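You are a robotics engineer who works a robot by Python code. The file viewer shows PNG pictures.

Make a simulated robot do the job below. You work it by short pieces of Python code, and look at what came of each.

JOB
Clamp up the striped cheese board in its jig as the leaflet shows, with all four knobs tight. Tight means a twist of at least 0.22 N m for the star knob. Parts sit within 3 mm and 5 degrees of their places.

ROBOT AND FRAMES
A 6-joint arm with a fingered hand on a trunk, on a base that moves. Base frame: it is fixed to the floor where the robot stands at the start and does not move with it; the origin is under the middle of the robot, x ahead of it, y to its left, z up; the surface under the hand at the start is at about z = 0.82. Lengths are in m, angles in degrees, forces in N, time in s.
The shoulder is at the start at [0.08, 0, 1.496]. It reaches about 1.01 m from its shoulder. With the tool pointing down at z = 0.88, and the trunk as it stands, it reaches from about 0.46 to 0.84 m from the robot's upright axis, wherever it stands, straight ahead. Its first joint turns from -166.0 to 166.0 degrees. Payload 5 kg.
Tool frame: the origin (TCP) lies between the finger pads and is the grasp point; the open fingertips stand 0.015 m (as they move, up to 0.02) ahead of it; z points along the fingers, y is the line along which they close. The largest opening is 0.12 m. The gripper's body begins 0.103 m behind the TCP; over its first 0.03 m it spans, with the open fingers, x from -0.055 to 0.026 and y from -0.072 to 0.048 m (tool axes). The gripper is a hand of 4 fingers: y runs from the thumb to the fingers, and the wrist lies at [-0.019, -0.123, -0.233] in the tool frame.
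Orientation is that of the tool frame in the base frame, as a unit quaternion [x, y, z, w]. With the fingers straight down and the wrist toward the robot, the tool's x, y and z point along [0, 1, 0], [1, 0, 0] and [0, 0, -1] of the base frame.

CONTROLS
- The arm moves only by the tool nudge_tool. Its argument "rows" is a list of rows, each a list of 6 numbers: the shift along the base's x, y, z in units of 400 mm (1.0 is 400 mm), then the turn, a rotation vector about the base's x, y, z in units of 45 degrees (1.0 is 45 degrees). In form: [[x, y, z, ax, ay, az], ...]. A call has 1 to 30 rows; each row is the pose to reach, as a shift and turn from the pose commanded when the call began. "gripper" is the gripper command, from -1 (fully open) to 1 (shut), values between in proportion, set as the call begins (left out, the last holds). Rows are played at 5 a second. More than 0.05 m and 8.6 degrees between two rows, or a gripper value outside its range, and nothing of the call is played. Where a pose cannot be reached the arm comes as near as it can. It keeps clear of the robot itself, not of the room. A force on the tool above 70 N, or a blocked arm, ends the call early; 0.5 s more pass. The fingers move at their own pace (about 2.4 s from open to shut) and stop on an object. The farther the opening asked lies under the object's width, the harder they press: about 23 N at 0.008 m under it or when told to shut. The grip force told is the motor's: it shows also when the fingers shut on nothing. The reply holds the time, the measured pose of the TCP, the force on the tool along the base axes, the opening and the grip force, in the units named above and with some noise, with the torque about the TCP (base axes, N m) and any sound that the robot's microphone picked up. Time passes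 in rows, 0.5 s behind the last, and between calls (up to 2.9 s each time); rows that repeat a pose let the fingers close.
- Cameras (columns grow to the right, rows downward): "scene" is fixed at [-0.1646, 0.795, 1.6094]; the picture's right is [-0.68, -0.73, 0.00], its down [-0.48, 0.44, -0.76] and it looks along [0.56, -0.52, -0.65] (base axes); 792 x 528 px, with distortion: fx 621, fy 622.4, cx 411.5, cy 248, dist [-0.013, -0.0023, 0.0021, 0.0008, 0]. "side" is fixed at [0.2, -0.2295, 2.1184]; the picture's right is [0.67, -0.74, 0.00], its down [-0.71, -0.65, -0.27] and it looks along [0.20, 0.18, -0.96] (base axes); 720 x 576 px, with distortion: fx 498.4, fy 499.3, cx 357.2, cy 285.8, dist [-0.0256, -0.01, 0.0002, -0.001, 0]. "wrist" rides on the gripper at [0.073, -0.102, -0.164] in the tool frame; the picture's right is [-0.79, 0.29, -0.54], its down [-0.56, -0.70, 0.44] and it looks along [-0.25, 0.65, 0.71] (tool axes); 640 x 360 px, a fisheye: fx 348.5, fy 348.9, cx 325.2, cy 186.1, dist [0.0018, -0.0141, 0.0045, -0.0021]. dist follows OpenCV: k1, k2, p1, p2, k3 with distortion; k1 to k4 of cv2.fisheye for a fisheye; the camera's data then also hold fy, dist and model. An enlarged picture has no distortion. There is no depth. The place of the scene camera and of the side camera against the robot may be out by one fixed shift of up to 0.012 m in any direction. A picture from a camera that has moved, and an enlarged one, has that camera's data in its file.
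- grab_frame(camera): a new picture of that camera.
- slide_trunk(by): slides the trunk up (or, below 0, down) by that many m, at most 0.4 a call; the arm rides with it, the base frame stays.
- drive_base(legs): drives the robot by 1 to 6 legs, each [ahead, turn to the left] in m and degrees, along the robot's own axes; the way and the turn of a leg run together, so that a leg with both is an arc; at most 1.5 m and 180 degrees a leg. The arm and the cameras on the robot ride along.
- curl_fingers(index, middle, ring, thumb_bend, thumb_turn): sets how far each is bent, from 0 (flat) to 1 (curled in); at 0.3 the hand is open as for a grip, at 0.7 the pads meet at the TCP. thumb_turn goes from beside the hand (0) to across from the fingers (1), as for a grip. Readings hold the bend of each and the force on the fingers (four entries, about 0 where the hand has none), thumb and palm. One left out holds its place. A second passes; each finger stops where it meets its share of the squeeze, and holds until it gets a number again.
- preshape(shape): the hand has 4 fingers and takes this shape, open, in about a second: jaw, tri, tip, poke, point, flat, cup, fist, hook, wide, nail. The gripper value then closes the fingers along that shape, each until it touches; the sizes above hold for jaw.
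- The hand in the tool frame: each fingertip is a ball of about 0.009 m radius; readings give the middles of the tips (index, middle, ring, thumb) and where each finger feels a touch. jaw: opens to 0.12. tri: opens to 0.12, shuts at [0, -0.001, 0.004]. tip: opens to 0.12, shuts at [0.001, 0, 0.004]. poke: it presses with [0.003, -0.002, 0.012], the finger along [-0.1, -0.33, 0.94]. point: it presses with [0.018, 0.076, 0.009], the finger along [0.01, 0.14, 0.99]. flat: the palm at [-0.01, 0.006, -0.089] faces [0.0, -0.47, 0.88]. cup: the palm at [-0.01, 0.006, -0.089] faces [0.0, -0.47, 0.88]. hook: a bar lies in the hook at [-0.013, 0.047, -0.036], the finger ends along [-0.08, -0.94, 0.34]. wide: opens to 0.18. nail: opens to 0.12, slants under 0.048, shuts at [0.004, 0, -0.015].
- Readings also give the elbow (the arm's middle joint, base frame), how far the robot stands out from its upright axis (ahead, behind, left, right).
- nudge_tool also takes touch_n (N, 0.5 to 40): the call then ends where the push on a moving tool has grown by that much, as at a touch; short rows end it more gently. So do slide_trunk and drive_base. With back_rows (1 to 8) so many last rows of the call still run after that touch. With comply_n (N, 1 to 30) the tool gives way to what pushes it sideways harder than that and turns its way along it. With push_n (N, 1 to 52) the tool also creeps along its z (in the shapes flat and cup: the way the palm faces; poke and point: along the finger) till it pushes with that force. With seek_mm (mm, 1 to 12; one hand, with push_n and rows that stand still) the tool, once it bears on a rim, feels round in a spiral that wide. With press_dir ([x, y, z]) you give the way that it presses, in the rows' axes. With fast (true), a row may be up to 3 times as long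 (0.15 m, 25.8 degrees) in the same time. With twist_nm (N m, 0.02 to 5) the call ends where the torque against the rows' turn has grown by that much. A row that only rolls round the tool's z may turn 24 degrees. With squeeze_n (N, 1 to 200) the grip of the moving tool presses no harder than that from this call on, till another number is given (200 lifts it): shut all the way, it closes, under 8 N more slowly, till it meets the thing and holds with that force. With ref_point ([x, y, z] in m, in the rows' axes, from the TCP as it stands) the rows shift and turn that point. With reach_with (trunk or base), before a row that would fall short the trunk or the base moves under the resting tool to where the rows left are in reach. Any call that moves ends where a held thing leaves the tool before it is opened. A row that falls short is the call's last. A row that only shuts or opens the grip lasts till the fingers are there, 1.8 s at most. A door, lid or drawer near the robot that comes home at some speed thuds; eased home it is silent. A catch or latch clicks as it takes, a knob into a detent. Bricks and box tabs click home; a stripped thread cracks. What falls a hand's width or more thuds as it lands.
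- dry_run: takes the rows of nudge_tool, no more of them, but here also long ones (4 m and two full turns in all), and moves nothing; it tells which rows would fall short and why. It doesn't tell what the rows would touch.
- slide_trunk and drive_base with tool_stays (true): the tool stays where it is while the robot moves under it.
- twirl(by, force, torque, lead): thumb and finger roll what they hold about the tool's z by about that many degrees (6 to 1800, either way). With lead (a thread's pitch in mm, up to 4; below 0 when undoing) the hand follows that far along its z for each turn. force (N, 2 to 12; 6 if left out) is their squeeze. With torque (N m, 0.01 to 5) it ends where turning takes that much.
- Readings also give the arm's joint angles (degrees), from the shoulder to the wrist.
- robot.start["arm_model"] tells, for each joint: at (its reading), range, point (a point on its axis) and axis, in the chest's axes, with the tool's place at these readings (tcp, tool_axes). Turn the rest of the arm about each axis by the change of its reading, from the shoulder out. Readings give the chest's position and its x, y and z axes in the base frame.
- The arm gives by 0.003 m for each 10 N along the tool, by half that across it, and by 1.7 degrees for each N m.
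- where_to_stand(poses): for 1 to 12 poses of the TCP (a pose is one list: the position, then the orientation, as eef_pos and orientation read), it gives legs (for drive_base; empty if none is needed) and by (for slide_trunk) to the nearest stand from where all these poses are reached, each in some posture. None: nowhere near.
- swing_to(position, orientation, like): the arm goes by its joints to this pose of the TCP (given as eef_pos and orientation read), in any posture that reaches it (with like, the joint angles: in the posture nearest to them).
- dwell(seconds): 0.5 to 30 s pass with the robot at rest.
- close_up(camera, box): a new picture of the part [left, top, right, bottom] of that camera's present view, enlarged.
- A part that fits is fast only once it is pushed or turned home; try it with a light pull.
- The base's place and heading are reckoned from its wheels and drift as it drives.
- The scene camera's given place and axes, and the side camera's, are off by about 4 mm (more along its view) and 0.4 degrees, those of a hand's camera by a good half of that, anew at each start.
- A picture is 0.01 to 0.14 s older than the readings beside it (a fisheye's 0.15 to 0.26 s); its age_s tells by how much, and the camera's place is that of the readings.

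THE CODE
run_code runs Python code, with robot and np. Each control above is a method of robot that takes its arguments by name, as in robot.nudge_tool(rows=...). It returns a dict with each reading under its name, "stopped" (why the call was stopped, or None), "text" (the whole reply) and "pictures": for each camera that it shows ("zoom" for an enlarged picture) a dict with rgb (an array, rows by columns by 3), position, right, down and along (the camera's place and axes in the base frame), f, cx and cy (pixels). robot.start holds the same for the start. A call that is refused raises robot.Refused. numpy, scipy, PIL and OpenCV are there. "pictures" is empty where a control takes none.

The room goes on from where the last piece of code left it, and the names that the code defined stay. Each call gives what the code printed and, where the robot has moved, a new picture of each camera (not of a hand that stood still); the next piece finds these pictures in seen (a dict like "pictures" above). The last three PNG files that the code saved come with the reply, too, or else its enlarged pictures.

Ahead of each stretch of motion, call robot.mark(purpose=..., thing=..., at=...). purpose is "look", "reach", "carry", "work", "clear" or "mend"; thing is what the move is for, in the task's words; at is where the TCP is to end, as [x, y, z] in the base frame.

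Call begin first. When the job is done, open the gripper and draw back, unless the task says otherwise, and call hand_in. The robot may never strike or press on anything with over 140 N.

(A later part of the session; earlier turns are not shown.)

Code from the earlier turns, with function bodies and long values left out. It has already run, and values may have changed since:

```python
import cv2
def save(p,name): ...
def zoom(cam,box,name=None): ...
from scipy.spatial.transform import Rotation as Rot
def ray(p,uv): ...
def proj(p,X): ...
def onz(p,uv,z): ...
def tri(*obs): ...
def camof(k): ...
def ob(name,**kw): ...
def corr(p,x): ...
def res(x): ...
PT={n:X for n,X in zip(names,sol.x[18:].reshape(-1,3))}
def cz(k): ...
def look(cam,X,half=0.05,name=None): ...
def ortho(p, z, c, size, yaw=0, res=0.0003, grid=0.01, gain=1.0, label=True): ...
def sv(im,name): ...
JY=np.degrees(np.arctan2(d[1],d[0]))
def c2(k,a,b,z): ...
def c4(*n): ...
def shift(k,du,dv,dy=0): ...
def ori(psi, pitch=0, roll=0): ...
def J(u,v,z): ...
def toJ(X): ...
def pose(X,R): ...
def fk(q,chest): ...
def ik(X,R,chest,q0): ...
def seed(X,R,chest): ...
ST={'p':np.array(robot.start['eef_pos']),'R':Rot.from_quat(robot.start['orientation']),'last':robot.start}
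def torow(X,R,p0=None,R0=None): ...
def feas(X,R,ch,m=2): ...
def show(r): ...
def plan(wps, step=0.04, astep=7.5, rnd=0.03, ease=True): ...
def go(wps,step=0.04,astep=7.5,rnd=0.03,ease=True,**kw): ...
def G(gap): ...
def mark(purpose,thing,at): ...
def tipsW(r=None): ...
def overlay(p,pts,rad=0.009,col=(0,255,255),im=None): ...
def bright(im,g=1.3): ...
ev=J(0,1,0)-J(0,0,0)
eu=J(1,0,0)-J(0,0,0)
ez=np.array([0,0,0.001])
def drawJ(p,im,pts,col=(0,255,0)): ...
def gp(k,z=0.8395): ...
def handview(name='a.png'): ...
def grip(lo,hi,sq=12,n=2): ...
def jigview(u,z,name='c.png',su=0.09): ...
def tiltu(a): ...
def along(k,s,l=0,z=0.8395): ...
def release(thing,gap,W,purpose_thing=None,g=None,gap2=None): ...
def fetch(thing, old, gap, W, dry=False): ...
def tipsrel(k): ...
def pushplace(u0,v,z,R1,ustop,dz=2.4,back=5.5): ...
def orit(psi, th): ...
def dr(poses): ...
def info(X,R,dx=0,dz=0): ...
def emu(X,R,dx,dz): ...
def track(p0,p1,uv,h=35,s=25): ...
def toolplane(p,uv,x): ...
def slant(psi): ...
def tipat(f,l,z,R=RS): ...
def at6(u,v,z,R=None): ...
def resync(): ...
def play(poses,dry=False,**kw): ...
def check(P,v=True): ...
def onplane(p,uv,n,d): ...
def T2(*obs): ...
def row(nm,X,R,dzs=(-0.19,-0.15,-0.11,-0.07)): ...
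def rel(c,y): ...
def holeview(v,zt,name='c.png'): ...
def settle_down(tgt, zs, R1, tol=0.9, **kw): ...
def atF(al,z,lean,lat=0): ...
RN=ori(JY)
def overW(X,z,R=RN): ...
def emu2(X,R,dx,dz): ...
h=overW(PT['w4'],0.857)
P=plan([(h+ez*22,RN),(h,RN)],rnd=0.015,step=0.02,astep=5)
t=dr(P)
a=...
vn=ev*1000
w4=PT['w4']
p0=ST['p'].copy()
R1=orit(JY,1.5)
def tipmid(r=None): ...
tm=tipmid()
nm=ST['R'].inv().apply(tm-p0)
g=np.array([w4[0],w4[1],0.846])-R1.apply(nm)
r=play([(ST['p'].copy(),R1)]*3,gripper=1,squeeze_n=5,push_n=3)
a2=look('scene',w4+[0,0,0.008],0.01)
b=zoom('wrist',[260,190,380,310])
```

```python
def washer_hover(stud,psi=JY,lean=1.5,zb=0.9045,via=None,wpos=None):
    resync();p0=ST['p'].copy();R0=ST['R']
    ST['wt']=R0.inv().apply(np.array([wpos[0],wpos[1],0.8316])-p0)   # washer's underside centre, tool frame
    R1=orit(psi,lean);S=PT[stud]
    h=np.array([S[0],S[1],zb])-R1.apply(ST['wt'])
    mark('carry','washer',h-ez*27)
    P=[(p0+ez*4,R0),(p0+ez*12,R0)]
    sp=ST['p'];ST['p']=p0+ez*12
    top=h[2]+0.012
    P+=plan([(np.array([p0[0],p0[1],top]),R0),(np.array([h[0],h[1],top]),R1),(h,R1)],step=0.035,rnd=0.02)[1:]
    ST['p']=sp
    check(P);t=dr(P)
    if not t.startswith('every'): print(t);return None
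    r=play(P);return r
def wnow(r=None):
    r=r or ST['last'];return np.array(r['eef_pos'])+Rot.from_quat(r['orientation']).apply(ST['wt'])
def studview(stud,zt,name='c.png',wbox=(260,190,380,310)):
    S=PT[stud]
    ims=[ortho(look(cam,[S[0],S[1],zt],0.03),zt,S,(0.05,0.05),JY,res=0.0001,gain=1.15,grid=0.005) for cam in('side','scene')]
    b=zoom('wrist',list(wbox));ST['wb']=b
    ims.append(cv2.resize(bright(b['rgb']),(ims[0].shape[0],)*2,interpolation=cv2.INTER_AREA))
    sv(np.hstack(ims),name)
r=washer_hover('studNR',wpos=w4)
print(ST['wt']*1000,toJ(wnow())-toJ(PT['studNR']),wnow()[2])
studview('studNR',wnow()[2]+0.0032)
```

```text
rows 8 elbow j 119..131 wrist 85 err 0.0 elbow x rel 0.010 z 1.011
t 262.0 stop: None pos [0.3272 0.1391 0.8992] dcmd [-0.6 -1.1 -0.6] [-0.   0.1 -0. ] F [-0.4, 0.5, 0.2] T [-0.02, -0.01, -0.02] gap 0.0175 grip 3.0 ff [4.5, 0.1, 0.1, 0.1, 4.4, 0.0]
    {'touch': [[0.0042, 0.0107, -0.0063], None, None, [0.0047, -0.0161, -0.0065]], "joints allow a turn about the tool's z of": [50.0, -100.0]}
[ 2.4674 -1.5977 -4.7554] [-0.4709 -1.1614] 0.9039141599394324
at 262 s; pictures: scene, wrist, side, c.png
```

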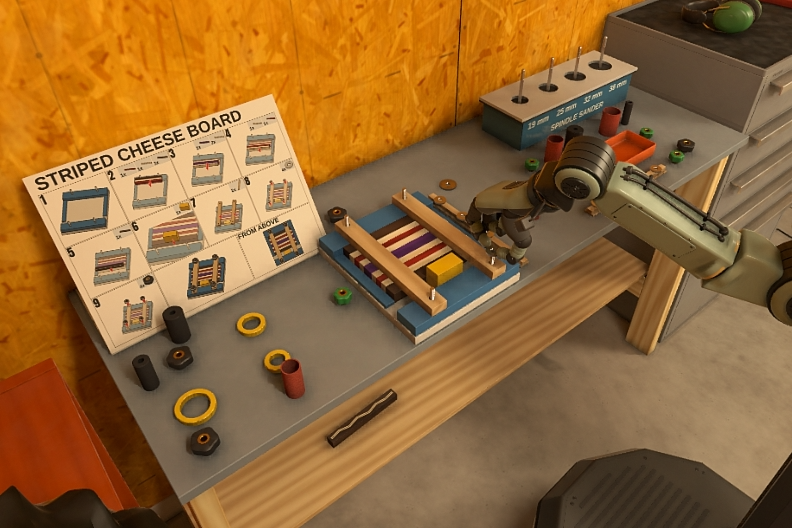

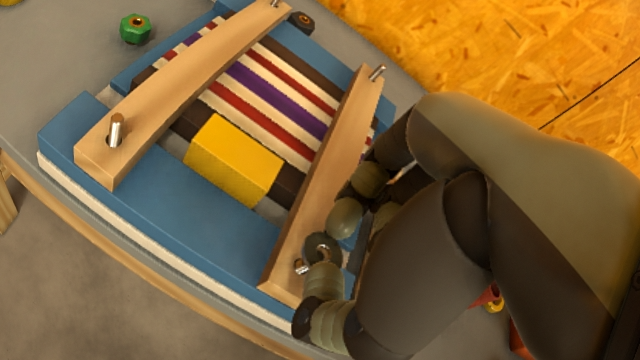

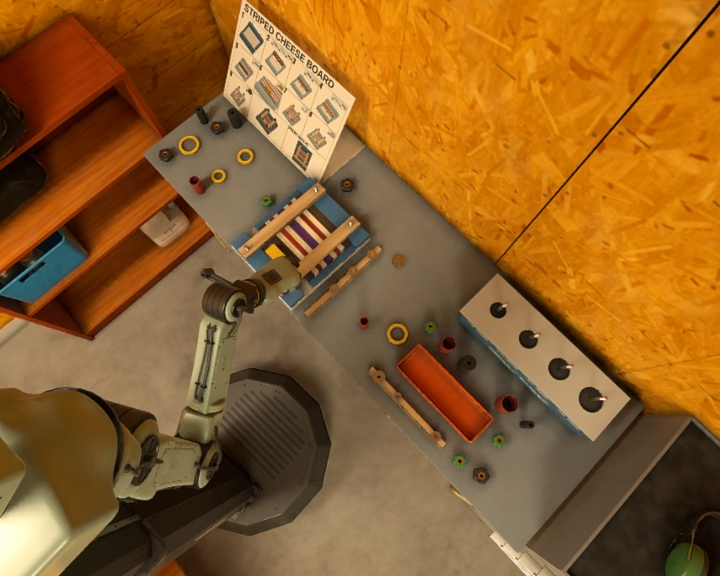

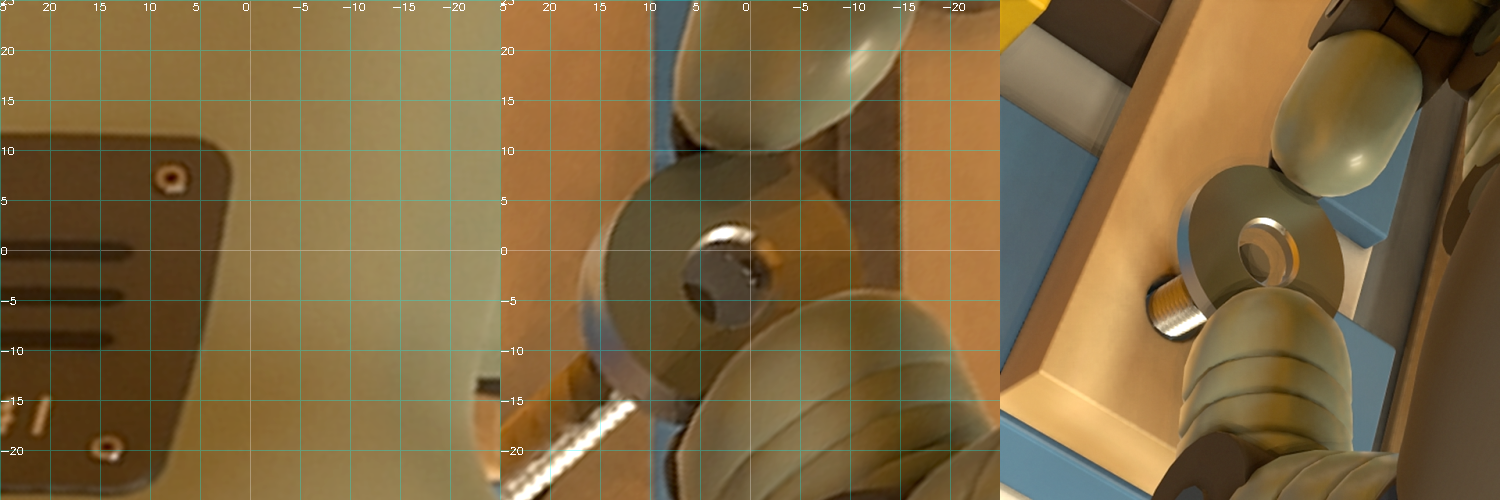

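```python
X=onplane(a2,(395,285.5),np.array([0,0,1.]),0.8348);print('washer at the pinch',toJ(X)-toJ(w4))
S=PT['studNR'].copy()
b=zoom('wrist',[284,215,364,295]);im=bright(b['rgb']).copy()
for z,col in ((0.8995,(0,255,255)),(0.877,(255,0,255))):
    uv=proj(b,np.array([S[0],S[1],z]))[0];cv2.drawMarker(im,(int(uv[0]),int(uv[1])),col,0,10,1);print(z,uv)
uv=proj(b,wnow()+ez*3.2)[0];cv2.drawMarker(im,(int(uv[0]),int(uv[1])),(0,255,0),0,10,1);print(uv)
sv(cv2.resize(im,None,fx=1.5,fy=1.5,interpolation=cv2.INTER_CUBIC),'b.png')
a=look('scene',S,0.01);im=bright(a['rgb']).copy()
for z,col in ((0.8995,(0,255,255)),(0.877,(255,0,255))):
    uv=proj(a,np.array([S[0],S[1],z]))[0];cv2.drawMarker(im,(int(uv[0]),int(uv[1])),col,0,6,1);print(z,uv)
uv=proj(a,wnow()+ez*3.2)[0];cv2.drawMarker(im,(int(uv[0]),int(uv[1])),(0,255,0),0,6,1);print(uv)
sv(cv2.resize(im[170:350,300:500],None,fx=4,fy=4,interpolation=cv2.INTER_CUBIC),'a.png')
```

```text
washer at the pinch [-1.8928  0.9252]
0.8995 [290.6079 326.7388]
0.877 [156.3244 404.9384]
[350.637  309.4669]
0.8995 [395.8796 260.9862]
0.877 [389.5633 318.7783]
[402.1049 240.2264]
at 262 s; pictures: b.png, a.png
```

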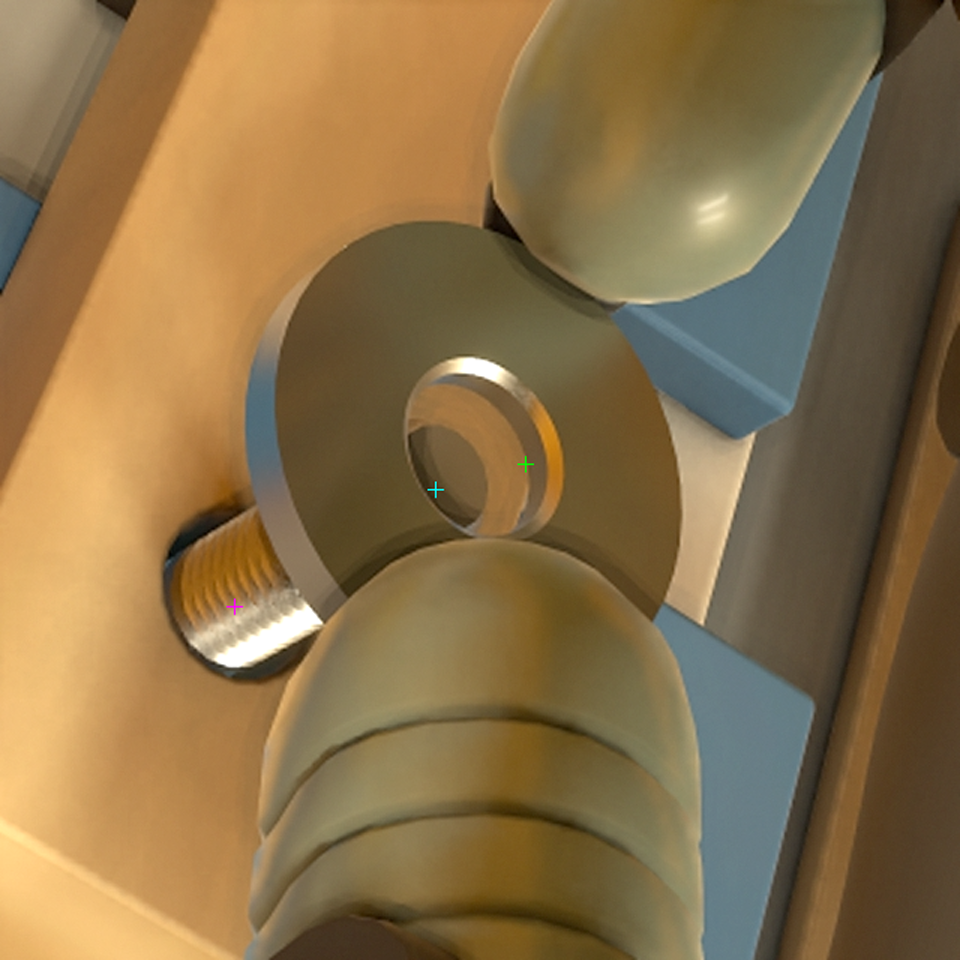

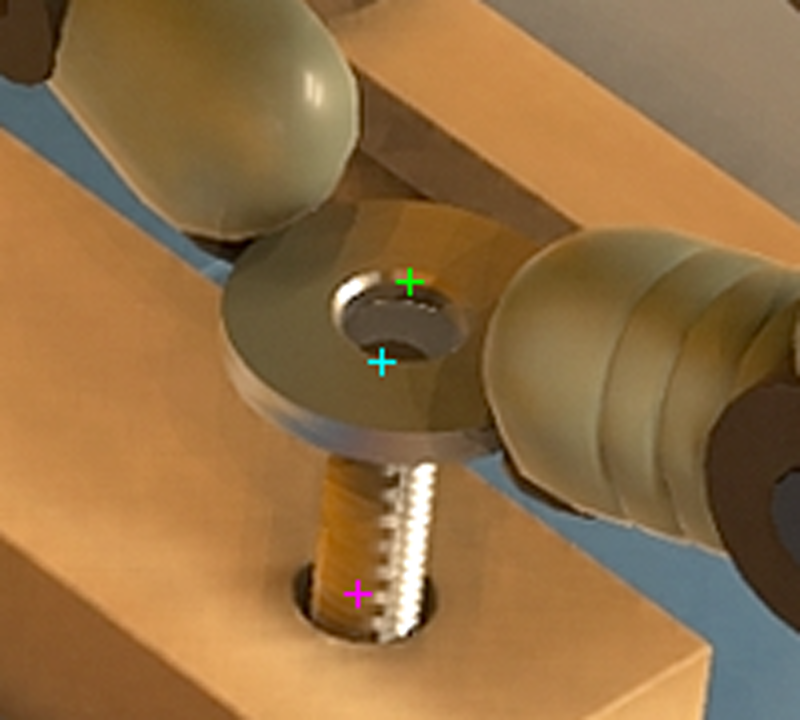

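```python
resync();p0=ST['p'].copy();R1=ST['R']
t2=p0+eu*0.5-ev*0.5
r=play([(t2-ez*d,R1) for d in (1.5,3,4.5,6,7.5,9.5)],touch_n=2)
print(toJ(wnow())-toJ(PT['studNR']),wnow()[2])
studview('studNR',wnow()[2]+0.002)
```

```text
t 263.5 stop: None pos [0.3265 0.14   0.8899] dcmd [-1.2  1.4  0.2] [0.1 0.1 0. ] F [-0.2, 0.2, -0.2] T [-0.01, 0.0, 0.02] gap 0.0167 grip 3.1 ff [3.1, 0.1, 0.1, 0.0, 3.0, 0.0]
    {'touch': [[0.0054, 0.0105, -0.0058], None, None, [0.0046, -0.0153, -0.007]], "joints allow a turn about the tool's z of": [50.0, -110.0]}
[-1.2269 -0.3206] 0.8946200221550681
at 263 s; pictures: scene, wrist, side, c.png
```

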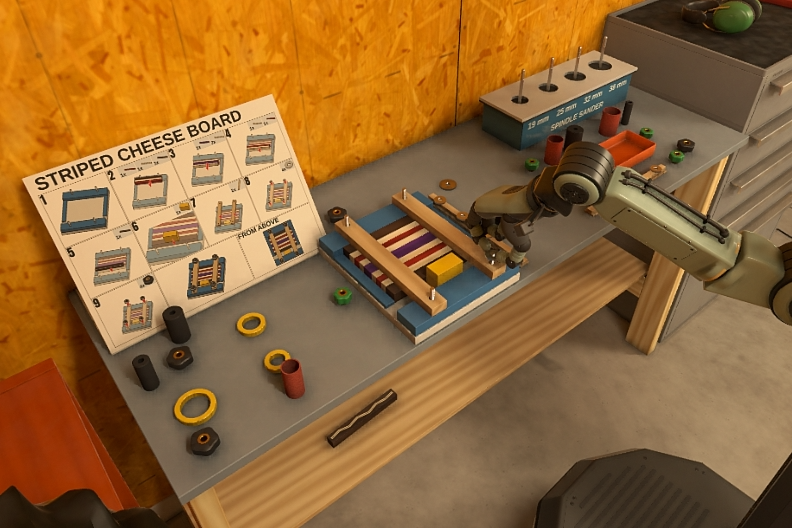

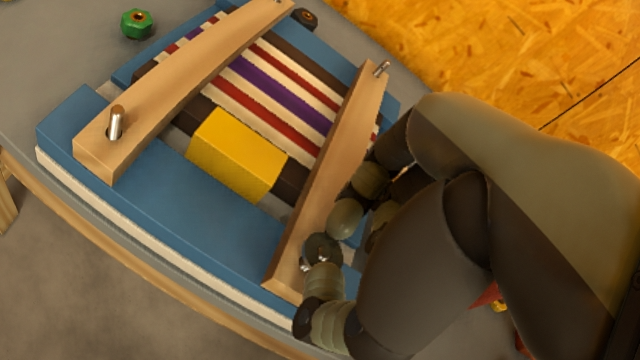

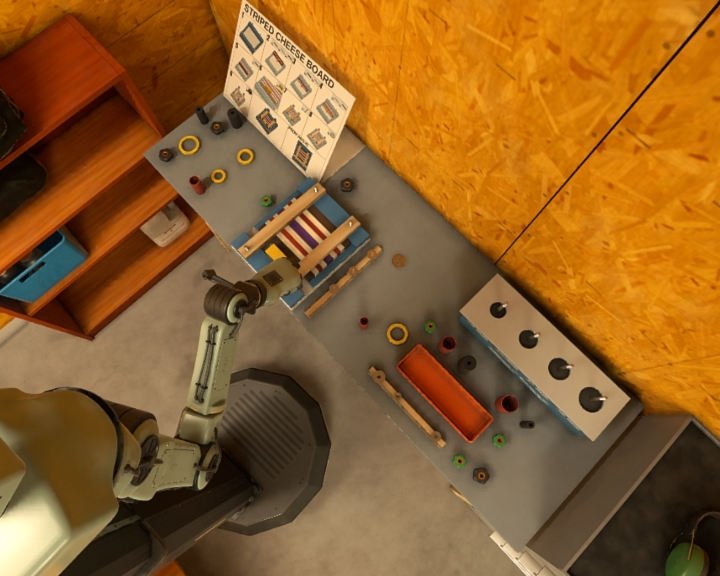

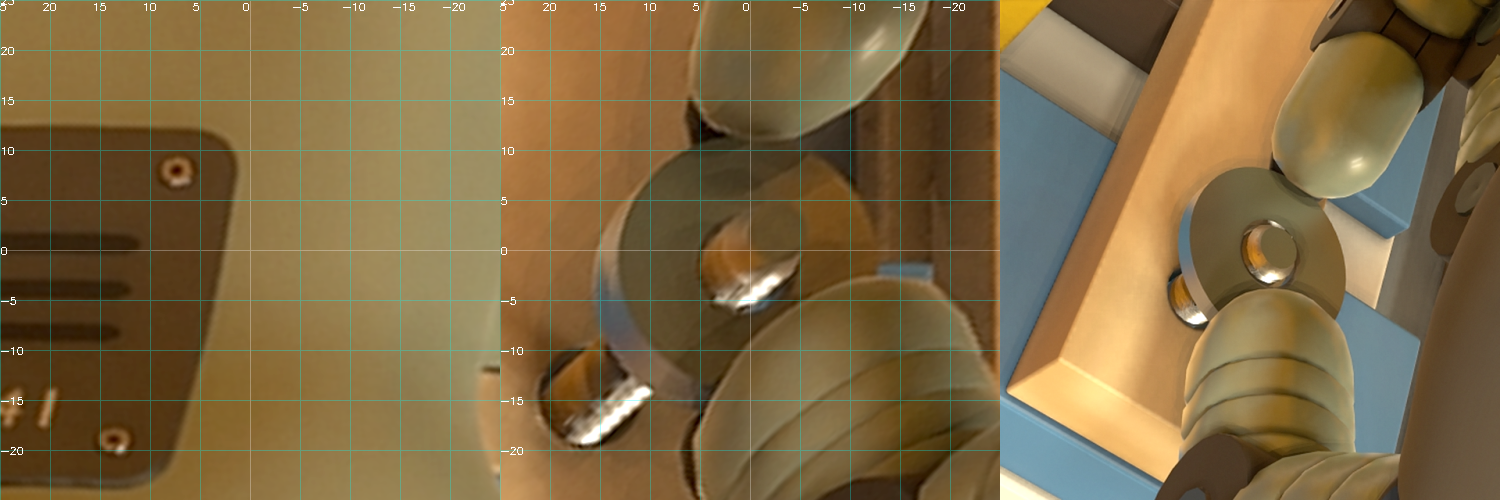

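```python
def washer_down(corr_uv=(0,0)):
    resync();p0=ST['p'].copy()+eu*corr_uv[0]+ev*corr_uv[1];R1=ST['R']
    rem=(wnow()[2]-0.0012-0.8770)*1000
    ds=[d for d in np.arange(4,rem-2,4.5)]+[rem-1.5,rem,rem+1.2,rem+2.4]
    r=play([(p0-ez*d,R1) for d in ds],touch_n=2.5)
    print('washer underside',wnow()[2]-0.0012);return r
def release_to_washer(k,psi=JY):
    resync();p0=ST['p'].copy();R0=ST['R'];W=PT[k]
    mark('clear','washer',p0+ez*36)
    r=play([(p0+ez*0.3,R0),(p0+ez*0.8,R0)],gripper=G(0.036))
    R1=orit(JY,1.5)
    nm=np.array([0.0026,-0.001,-0.0152])
    g=np.array([W[0],W[1],0.8425])-R1.apply(nm)
    mark('reach','washer',g)
    P=plan([(p0+ez*40,R0),(np.array([g[0],g[1],p0[2]+0.038]),R1),(g+ez*13,R1)],step=0.035,rnd=0.016)
    check(P);t=dr(P)
    if not t.startswith('every'): print(t);return None
    r=play(P);print(rel(W,JY)[[0,3]]);return r
def pinch_washer(k):
    W=PT[k];resync();p0=ST['p'].copy();R1=orit(JY,1.5)
    nm=ST['R'].inv().apply(tipmid()-p0)
    g=np.array([W[0],W[1],0.846])-R1.apply(nm)+eu*0.5-ev*0.8
    r=play([(p0+(g-p0)*s,R1) for s in (0.45,0.85)]+[(g-ez*d,R1) for d in (1,2.7,4.2,5.7,7.2,8.7)],touch_n=2.5)
    print(rel(W,JY)[[0,3]])
    if not r['stopped'] or abs(tipmid()[2]-0.842)>0.0025: print('no touch where expected');return None
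    resync()
    r=play([(ST['p'].copy(),R1)]*3,gripper=1,squeeze_n=5,push_n=3);resync()
    print(rel(W,JY)[[0,3]])
    ims=[ortho(look('scene',W,0.03),0.8348,W,(0.05,0.05),JY,res=0.0001,gain=1.15,grid=0.005)]
    b=zoom('wrist',[260,190,380,310]);ims.append(cv2.resize(bright(b['rgb']),(500,500),interpolation=cv2.INTER_AREA))
    sv(np.hstack(ims),'b.png');return r
r=washer_down((0.6,0))
if wnow()[2]-0.0012<0.8795:
    r=release_to_washer('w3')
    if r: r=pinch_washer('w3')
a=look('scene',PT['studNR']-ez*15,0.02);sv(bright(a['rgb']),'a.png')
```

```text
t 265.3 stop: stopped in row 7: the force on the tool changed by as much as was asked; the commanded pose now lies on the row's line, as far along as the tool got pos [0.3296 0.14   0.8722] dcmd [0. 0. 0.] [-0.1 -0.1  0.1] F [-0.9, -0.3, 1.2] T [0.04, -0.04, 0.0] gap 0.0168 grip 2.8 ff [4.1, 0.0, 0.0, 0.1, 3.5, 0.0]
    {'touch': [[0.0049, 0.0107, -0.0065], None, None, [0.0052, -0.0153, -0.0072]], "joints allow a turn about the tool's z of": [60.0, -110.0], 'stopped in row 7': "the force on the tool changed by as much as was asked; the commanded pose now lies on the row's line, as far along as the tool got"}
washer underside 0.8757141461298233
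t 267.0 stop: None pos [0.3285 0.1412 0.8742] dcmd [-1.1  1.2  1.2] [0. 0. 0.] F [0.1, 0.0, 0.5] T [0.02, 0.02, 0.02] gap 0.0362 grip 0.1 ff [0.0, 0.0, 0.0, 0.0, 0.0, 0.0]
    {"joints allow a turn about the tool's z of": [60.0, -110.0]}
rows 8 elbow j 112..129 wrist 85 err 0.0 elbow x rel 0.040 z 1.009
t 268.9 stop: None pos [0.417  0.043  0.8409] dcmd [-2.  -0.4  0.6] [ 0.1  0.2 -0. ] F [-0.3, -0.3, -0.5] T [0.0, -0.01, 0.0] gap 0.0364 grip 0.0 ff [0.1, 0.0, 0.0, 0.0, 0.0, 0.0]
    {"joints allow a turn about the tool's z of": [90.0, -120.0]}
[[ 25.9058   0.1745   0.8565]
 [-29.2164  -0.0169   0.8569]]
t 271.0 stop: stopped in row 8: the force on the tool changed by as much as was asked; the commanded pose now lies on the row's line, as far along as the tool got pos [0.4191 0.0424 0.8268] dcmd [0. 0. 0.] [-0.   0.1  0.2] F [0.0, -0.3, 1.1] T [0.03, 0.0, -0.02] gap 0.0364 grip 0.1 ff [0.7, 0.0, 0.0, 0.1, 0.1, 0.0]
    {'touch': [[0.008, 0.022, -0.0046], None, None, None], "joints allow a turn about the tool's z of": [90.0, -120.0], 'stopped in row 8': "the force on the tool changed by as much as was asked; the commanded pose now lies on the row's line, as far along as the tool got"}
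[[ 28.4167  -0.4758   0.8422]
 [-27.1106  -0.5227   0.8427]]
t 272.1 stop: None pos [0.4195 0.0423 0.8269] dcmd [0. 0. 0.] [-0.3 -0.3 -0.3] F [-0.1, 0.3, 3.3] T [0.02, 0.04, 0.0] gap 0.0188 grip 5.3 ff [3.2, 0.0, 0.0, 0.0, 2.8, 0.0]
    {'mean force': [-0.35, -0.03, 2.38], 'touch': [[0.0068, 0.0105, -0.0067], None, None, [0.005, -0.0173, -0.008]], "joints allow a turn about the tool's z of": [90.0, -120.0]}
[[ 18.2394   1.6477   0.8427]
 [-19.3877  -0.131    0.8426]]
at 272 s; pictures: scene, wrist, side, b.png, a.png
```

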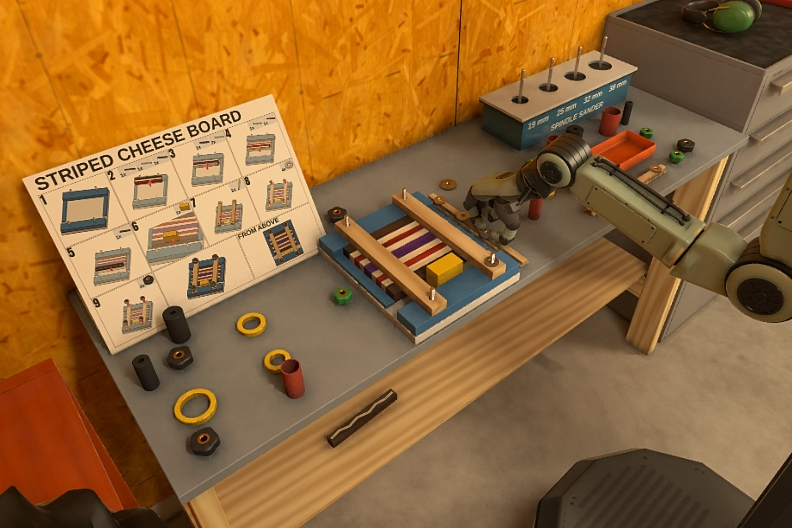

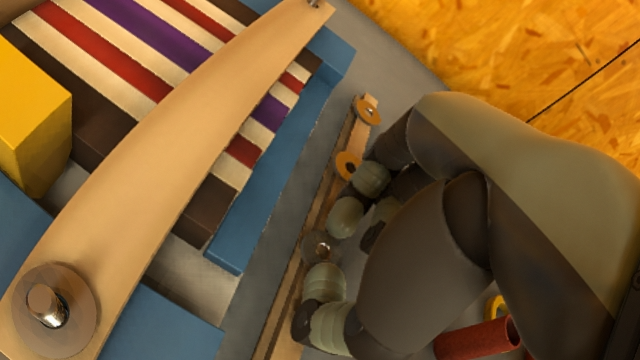

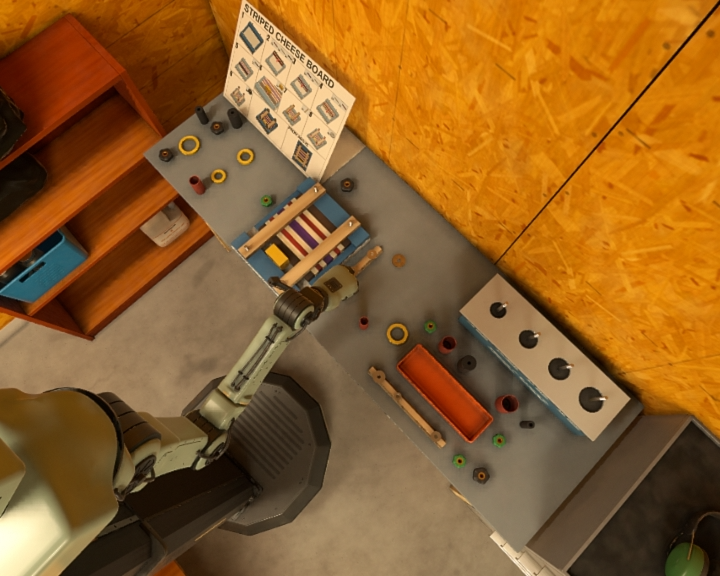

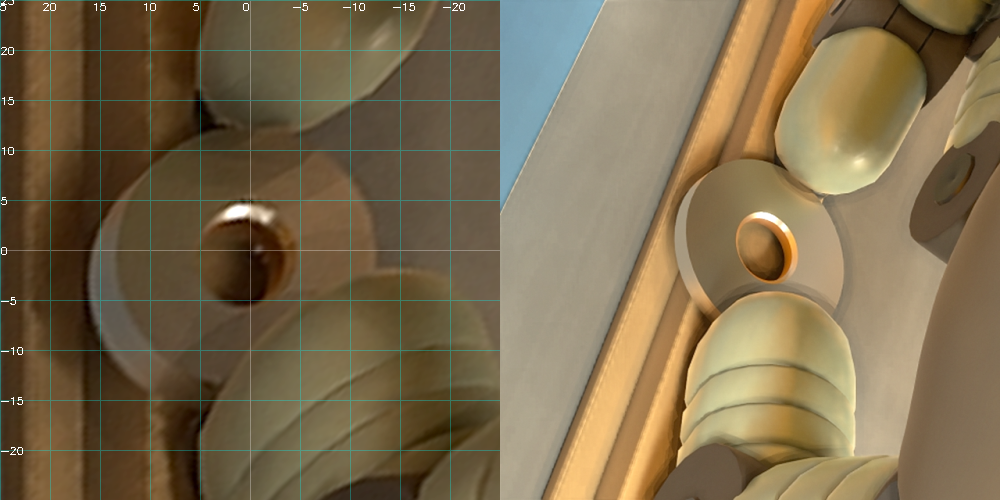

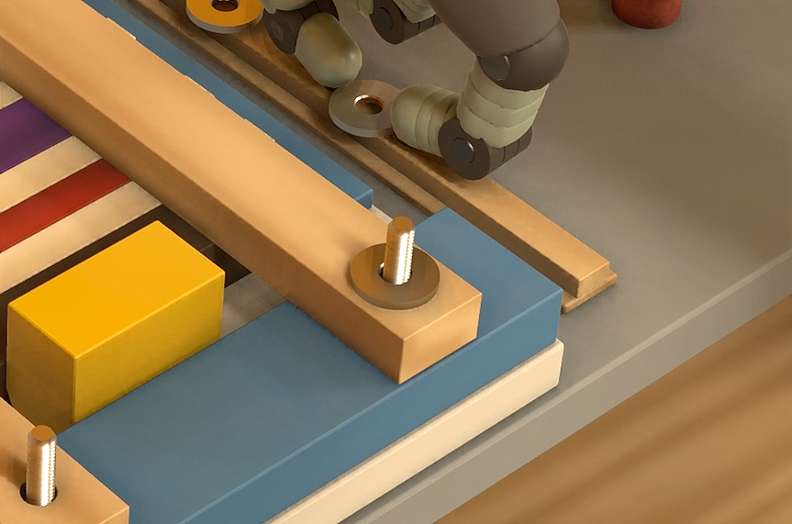

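```python
def pairview(stud,name='c.png'):
    S=PT[stud];zt=wnow()[2]+0.002
    b=zoom('wrist',[284,215,364,295]);im=bright(b['rgb']).copy();ST['wb']=b
    for z,col in ((0.8995,(0,255,255)),(0.877,(255,0,255)),(zt,(0,255,0))):
        uv=proj(b,np.array([S[0],S[1],z]))[0];cv2.drawMarker(im,(int(round(uv[0])),int(round(uv[1]))),col,0,10,1);print(round(z,4),uv.round(1))
    o=ortho(look('scene',[S[0],S[1],zt],0.03),zt,S,(0.05,0.05),JY,res=0.05/640,gain=1.15,grid=0.005)
    sv(np.hstack([o[:640],im[:o.shape[0]]]),name)
def wrist_off(stud,uv,zt=None):
    zt=zt or wnow()[2]+0.002
    X=onplane(ST['wb'],uv,np.array([0,0,1.]),zt);return toJ(X)-toJ(PT[stud])
r=washer_hover('studNL',wpos=PT['w3']-eu*0.4+ev*0.2)
print(ST['wt']*1000,toJ(wnow())-toJ(PT['studNL']),wnow()[2])
pairview('studNL')
```

```text
rows 12 elbow j 110..123 wrist 91 err 0.0 elbow x rel 0.080 z 1.009
t 274.9 stop: None pos [0.3378 0.274  0.8963] dcmd [-0.2 -1.  -3.5] [-0.2 -0.2 -0. ] F [-0.4, 0.0, 0.3] T [0.03, -0.02, 0.01] gap 0.0172 grip 4.9 ff [4.1, 0.0, 0.0, 0.0, 4.0, 0.0]
    {'touch': [[0.0074, 0.0108, -0.0057], None, None, [0.0055, -0.0148, -0.0063]], "joints allow a turn about the tool's z of": [40.0, -130.0]}
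[ 3.7918 -2.2688 -4.7903] [-0.1358 -1.0074] 0.9010084083713975
0.8995 [285.2 315. ]
0.877 [148.  396.7]
0.903 [308.5 301. ]
at 275 s; pictures: scene, wrist, side, c.png
```

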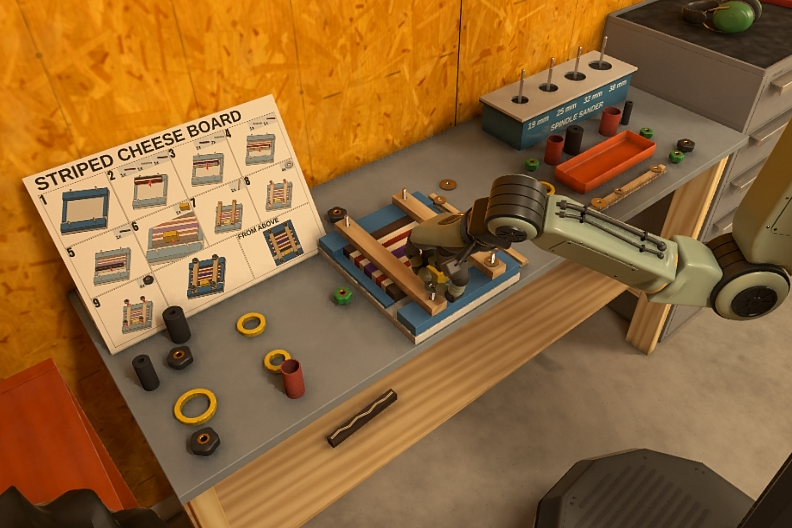

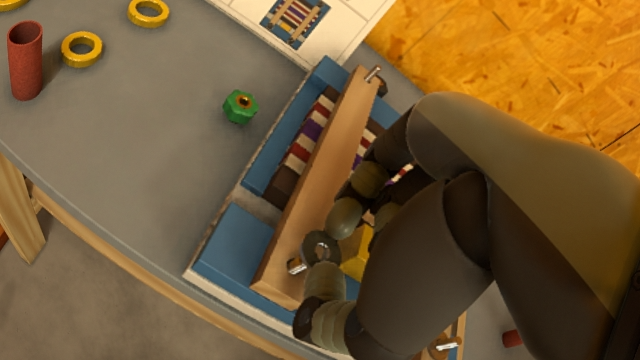

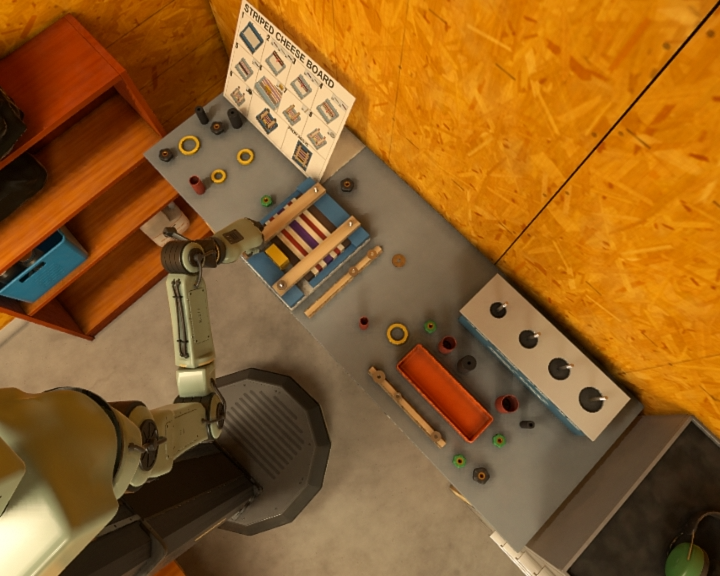

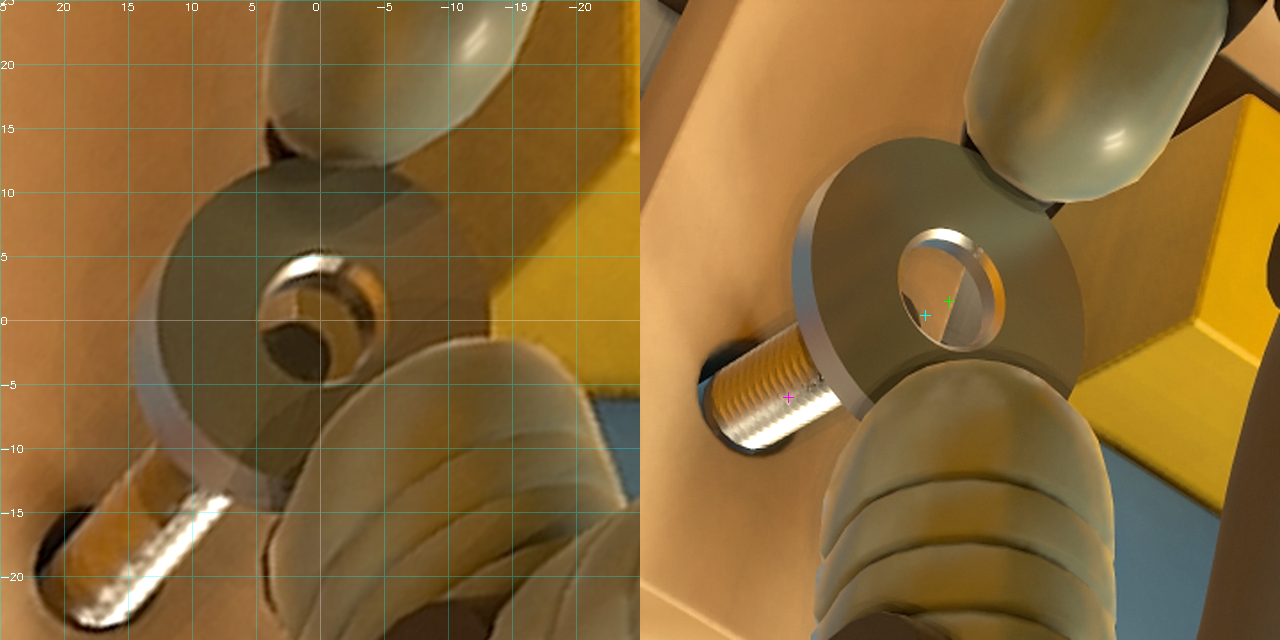

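```python
def washer_down2(corr_uv=(0,0)):
    resync();p0=ST['p'].copy()+eu*corr_uv[0]+ev*corr_uv[1];R1=ST['R']
    zb=(wnow()[2]-0.0012)*1000;rem=zb-877.0;top=zb-899.5
    ds=list(np.arange(1.2,top+5,1.5));ds+=list(np.arange(ds[-1]+3,rem-2.5,4.5))+[rem-1.5,rem,rem+1.2,rem+2.4]
    r=play([(p0-ez*d,R1) for d in ds],touch_n=2.5)
    print('washer underside',wnow()[2]-0.0012);return r
r=washer_down2((-0.4,0.2))
pairview('studNL')
```

```text
t 276.4 stop: stopped in row 5: the force on the tool changed by as much as was asked; the commanded pose now lies on the row's line, as far along as the tool got pos [0.3379 0.273  0.8913] dcmd [0. 0. 0.] [ 0.2 -0.   0.1] F [-0.2, -0.4, -0.2] T [0.01, 0.0, -0.02] gap 0.0171 grip 4.8 ff [4.2, 0.0, 0.1, 0.0, 4.2, 0.0]
    {'touch': [[0.007, 0.0112, -0.0061], None, None, [0.0061, -0.0158, -0.0069]], "joints allow a turn about the tool's z of": [50.0, -130.0], 'stopped in row 5': "the force on the tool changed by as much as was asked; the commanded pose now lies on the row's line, as far along as the tool got"}
washer underside 0.8948193633846052
0.8995 [308.5 291.2]
0.877 [168.  376.4]
0.898 [298.6 297.3]
at 276 s; pictures: scene, wrist, side, c.png
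```

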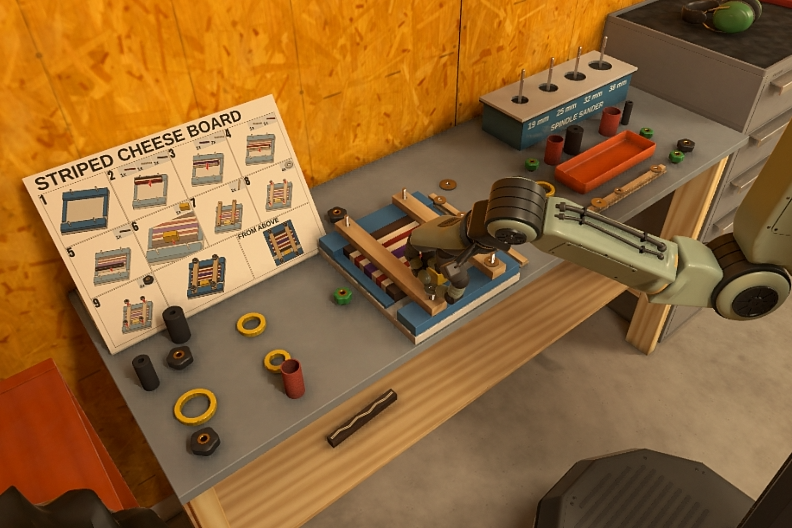

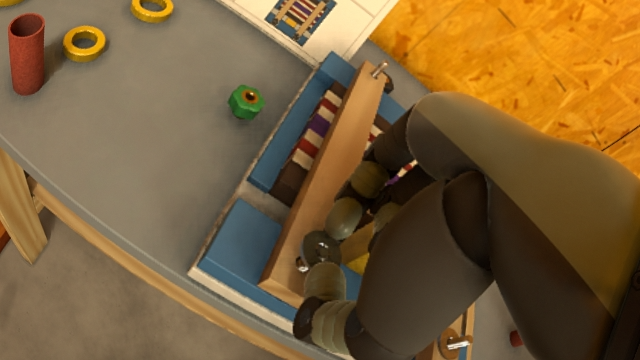

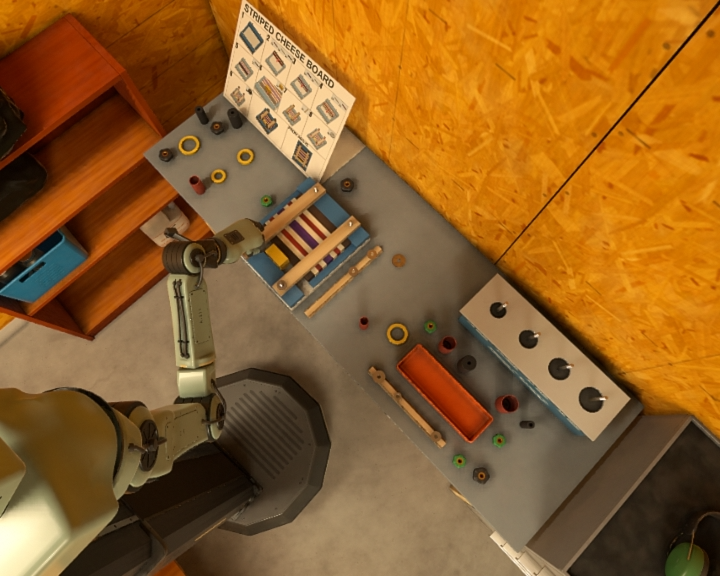

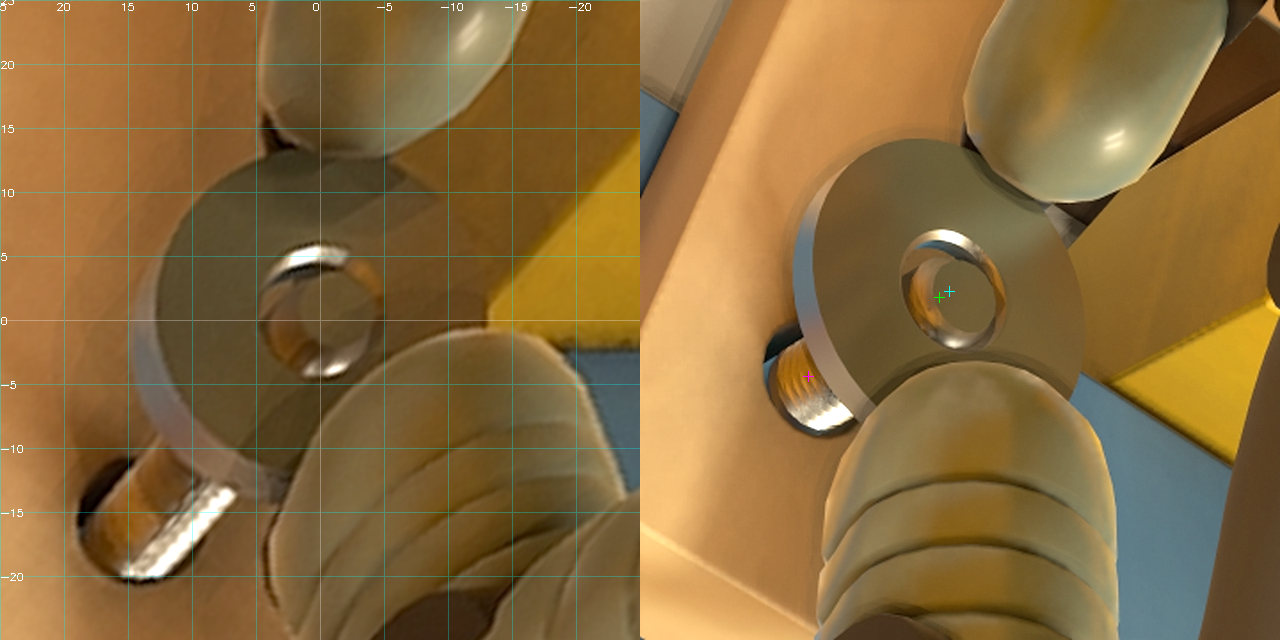

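```python
def washer_down(corr_uv=(0,0),tn=3.5):
    resync();p0=ST['p'].copy()+eu*corr_uv[0]+ev*corr_uv[1];R1=ST['R']
    rem=(wnow()[2]-0.0012-0.8770)*1000
    ds=[1.5]+[d for d in np.arange(5,rem-2,4.5)]+[rem-1.5,rem,rem+1.2,rem+2.2]
    r=play([(p0-ez*d,R1) for d in ds],touch_n=tn)
    print('washer underside',wnow()[2]-0.0012);return r
r=washer_down((-0.8,-0.2))
if wnow()[2]-0.0012<0.8795:
    r=release_to_washer('w2')
    if r: r=pinch_washer('w2')
a=look('scene',PT['studNL']-ez*15,0.02);sv(bright(a['rgb']),'a.png')
```

```text
t 278.7 stop: stopped in row 8: the force on the tool changed by as much as was asked; the commanded pose now lies on the row's line, as far along as the tool got pos [0.3377 0.2743 0.8732] dcmd [0. 0. 0.] [ 0.   0.2 -0. ] F [-0.6, -0.7, 1.9] T [0.03, 0.02, 0.0] gap 0.0172 grip 5.2 ff [4.7, 0.0, 0.0, 0.0, 3.7, 0.1]
    {'touch': [[0.0071, 0.0107, -0.0066], None, None, [0.0053, -0.0154, -0.0082]], "joints allow a turn about the tool's z of": [50.0, -140.0], 'stopped in row 8': "the force on the tool changed by as much as was asked; the commanded pose now lies on the row's line, as far along as the tool got"}
washer underside 0.8767257736593665
t 280.3 stop: None pos [0.3376 0.2745 0.8732] dcmd [-0.1  0.2 -0.8] [-0.  -0.2  0. ] F [-0.5, -0.2, 0.4] T [0.0, -0.03, 0.01] gap 0.0357 grip 0.1 ff [0.2, 0.0, 0.1, 0.1, 0.0, 0.1]
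    {'touch': [[0.0081, 0.0228, -0.0046], None, None, None], "joints allow a turn about the tool's z of": [50.0, -140.0]}
rows 13 elbow j 101..119 wrist 91 err 0.0 elbow x rel 0.110 z 1.011
t 283.4 stop: None pos [0.4885 0.0401 0.8382] dcmd [-0.2  1.8 -2.1] [ 0.1 -0.   0.2] F [0.1, -0.1, 0.1] T [0.03, -0.04, 0.01] gap 0.0356 grip 0.1 ff [0.0, 0.0, 0.0, 0.1, 0.1, 0.0]
    {"joints allow a turn about the tool's z of": [110.0, -180.0]}
[[ 27.9684   3.1658   0.8532]
 [-26.7697   2.6169   0.854 ]]
t 285.6 stop: stopped in row 8: the force on the tool changed by as much as was asked; the commanded pose now lies on the row's line, as far along as the tool got pos [0.4885 0.0353 0.8271] dcmd [0. 0. 0.] [ 0.1 -0.  -0. ] F [-0.1, 0.2, 0.6] T [0.0, -0.01, 0.02] gap 0.0356 grip 0.0 ff [0.5, 0.1, 0.0, 0.1, 0.3, 0.0]
    {'touch': [[0.0079, 0.0219, -0.0052], None, None, [0.0029, -0.0281, -0.0065]], "joints allow a turn about the tool's z of": [120.0, -180.0], 'stopped in row 8': "the force on the tool changed by as much as was asked; the commanded pose now lies on the row's line, as far along as the tool got"}
[[ 28.3247  -1.6984   0.8421]
 [-26.4147  -2.0926   0.8429]]
t 286.6 stop: None pos [0.4887 0.0352 0.8275] dcmd [0. 0. 0.] [ 0.2  0.  -0. ] F [-0.6, -0.3, 4.1] T [0.04, 0.03, -0.03] gap 0.0167 grip 5.8 ff [5.2, 0.0, 0.1, 0.0, 4.0, 0.0]
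    {'mean force': [-0.21, -0.05, 2.23], 'touch': [[0.0085, 0.0116, -0.0048], None, None, [0.0074, -0.0165, -0.0056]], "joints allow a turn about the tool's z of": [160.0, -180.0]}
[[ 16.5649  -0.6999   0.8419]
 [-19.9895  -2.7017   0.8436]]
at 287 s; pictures: scene, wrist, side, b.png, a.png
```

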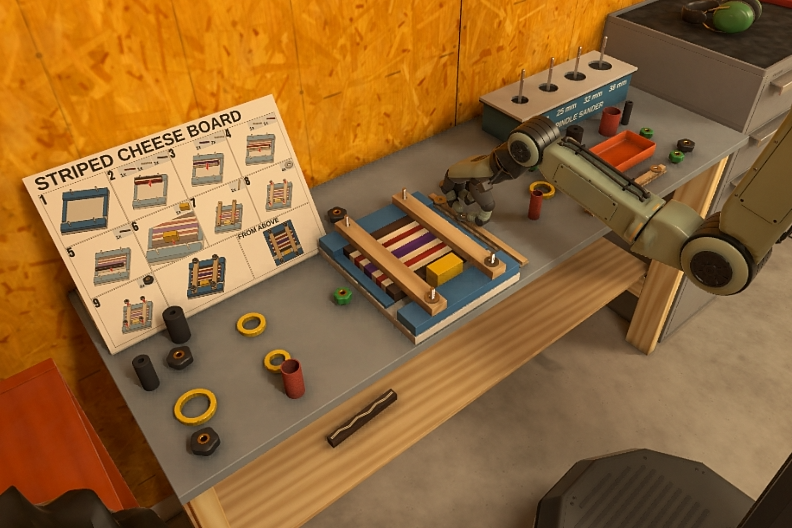

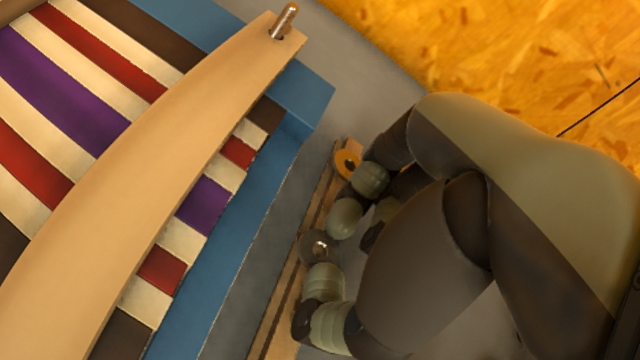

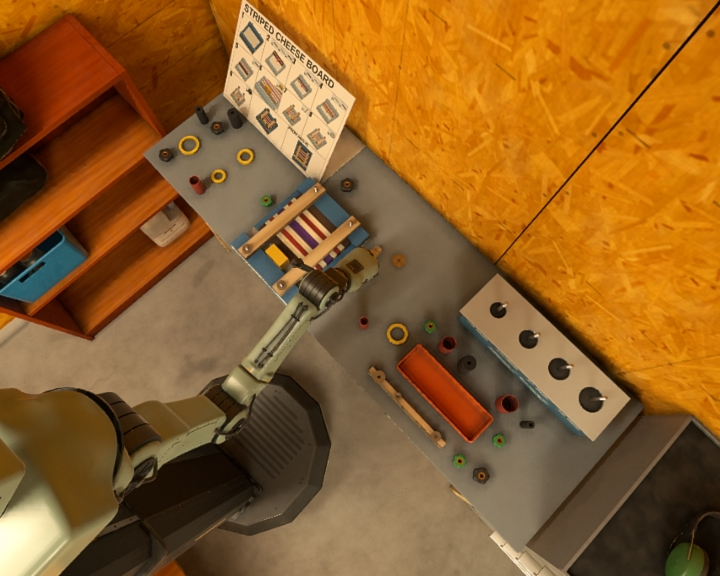

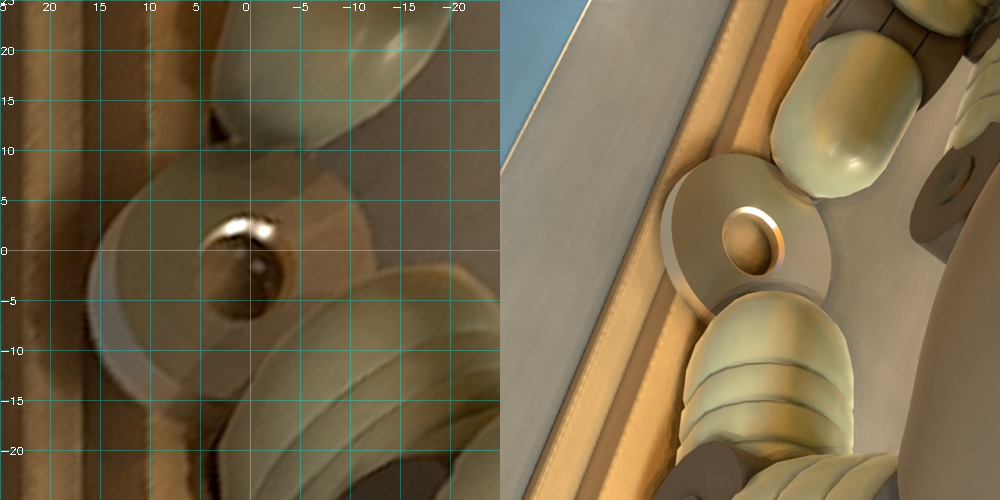

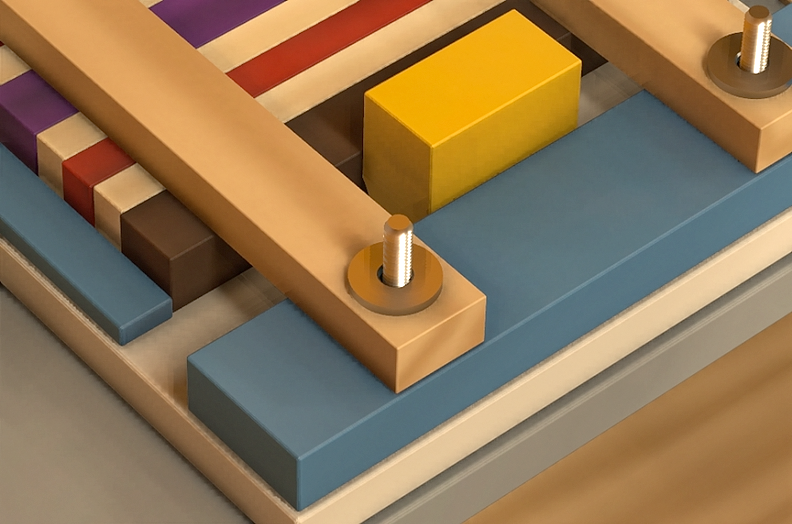

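```python
r=washer_hover('studFR',wpos=PT['w2']-eu*1.8+ev*0.3,zb=0.9055)
print(ST['wt']*1000,toJ(wnow())-toJ(PT['studFR']),wnow()[2])
pairview('studFR')
```

```text
rows 8 elbow j 91..109 wrist 79 err 0.0 elbow x rel 0.149 z 1.015
Traceback (most recent call last):
  File "code140", line 14, in washer_hover
    r=play(P);return r
  File "code82", line 6, in play
    r=_play2(poses,dry,**kw)
  File "code45", line 3, in play
    r=_play(poses,dry,**kw)
  File "code20", line 36, in play
    r=robot.nudge_tool(rows=rows,**kw)
Refused: row 3 steps farther than a row can; nothing moved
at 287 s; pictures: scene, wrist, side
```

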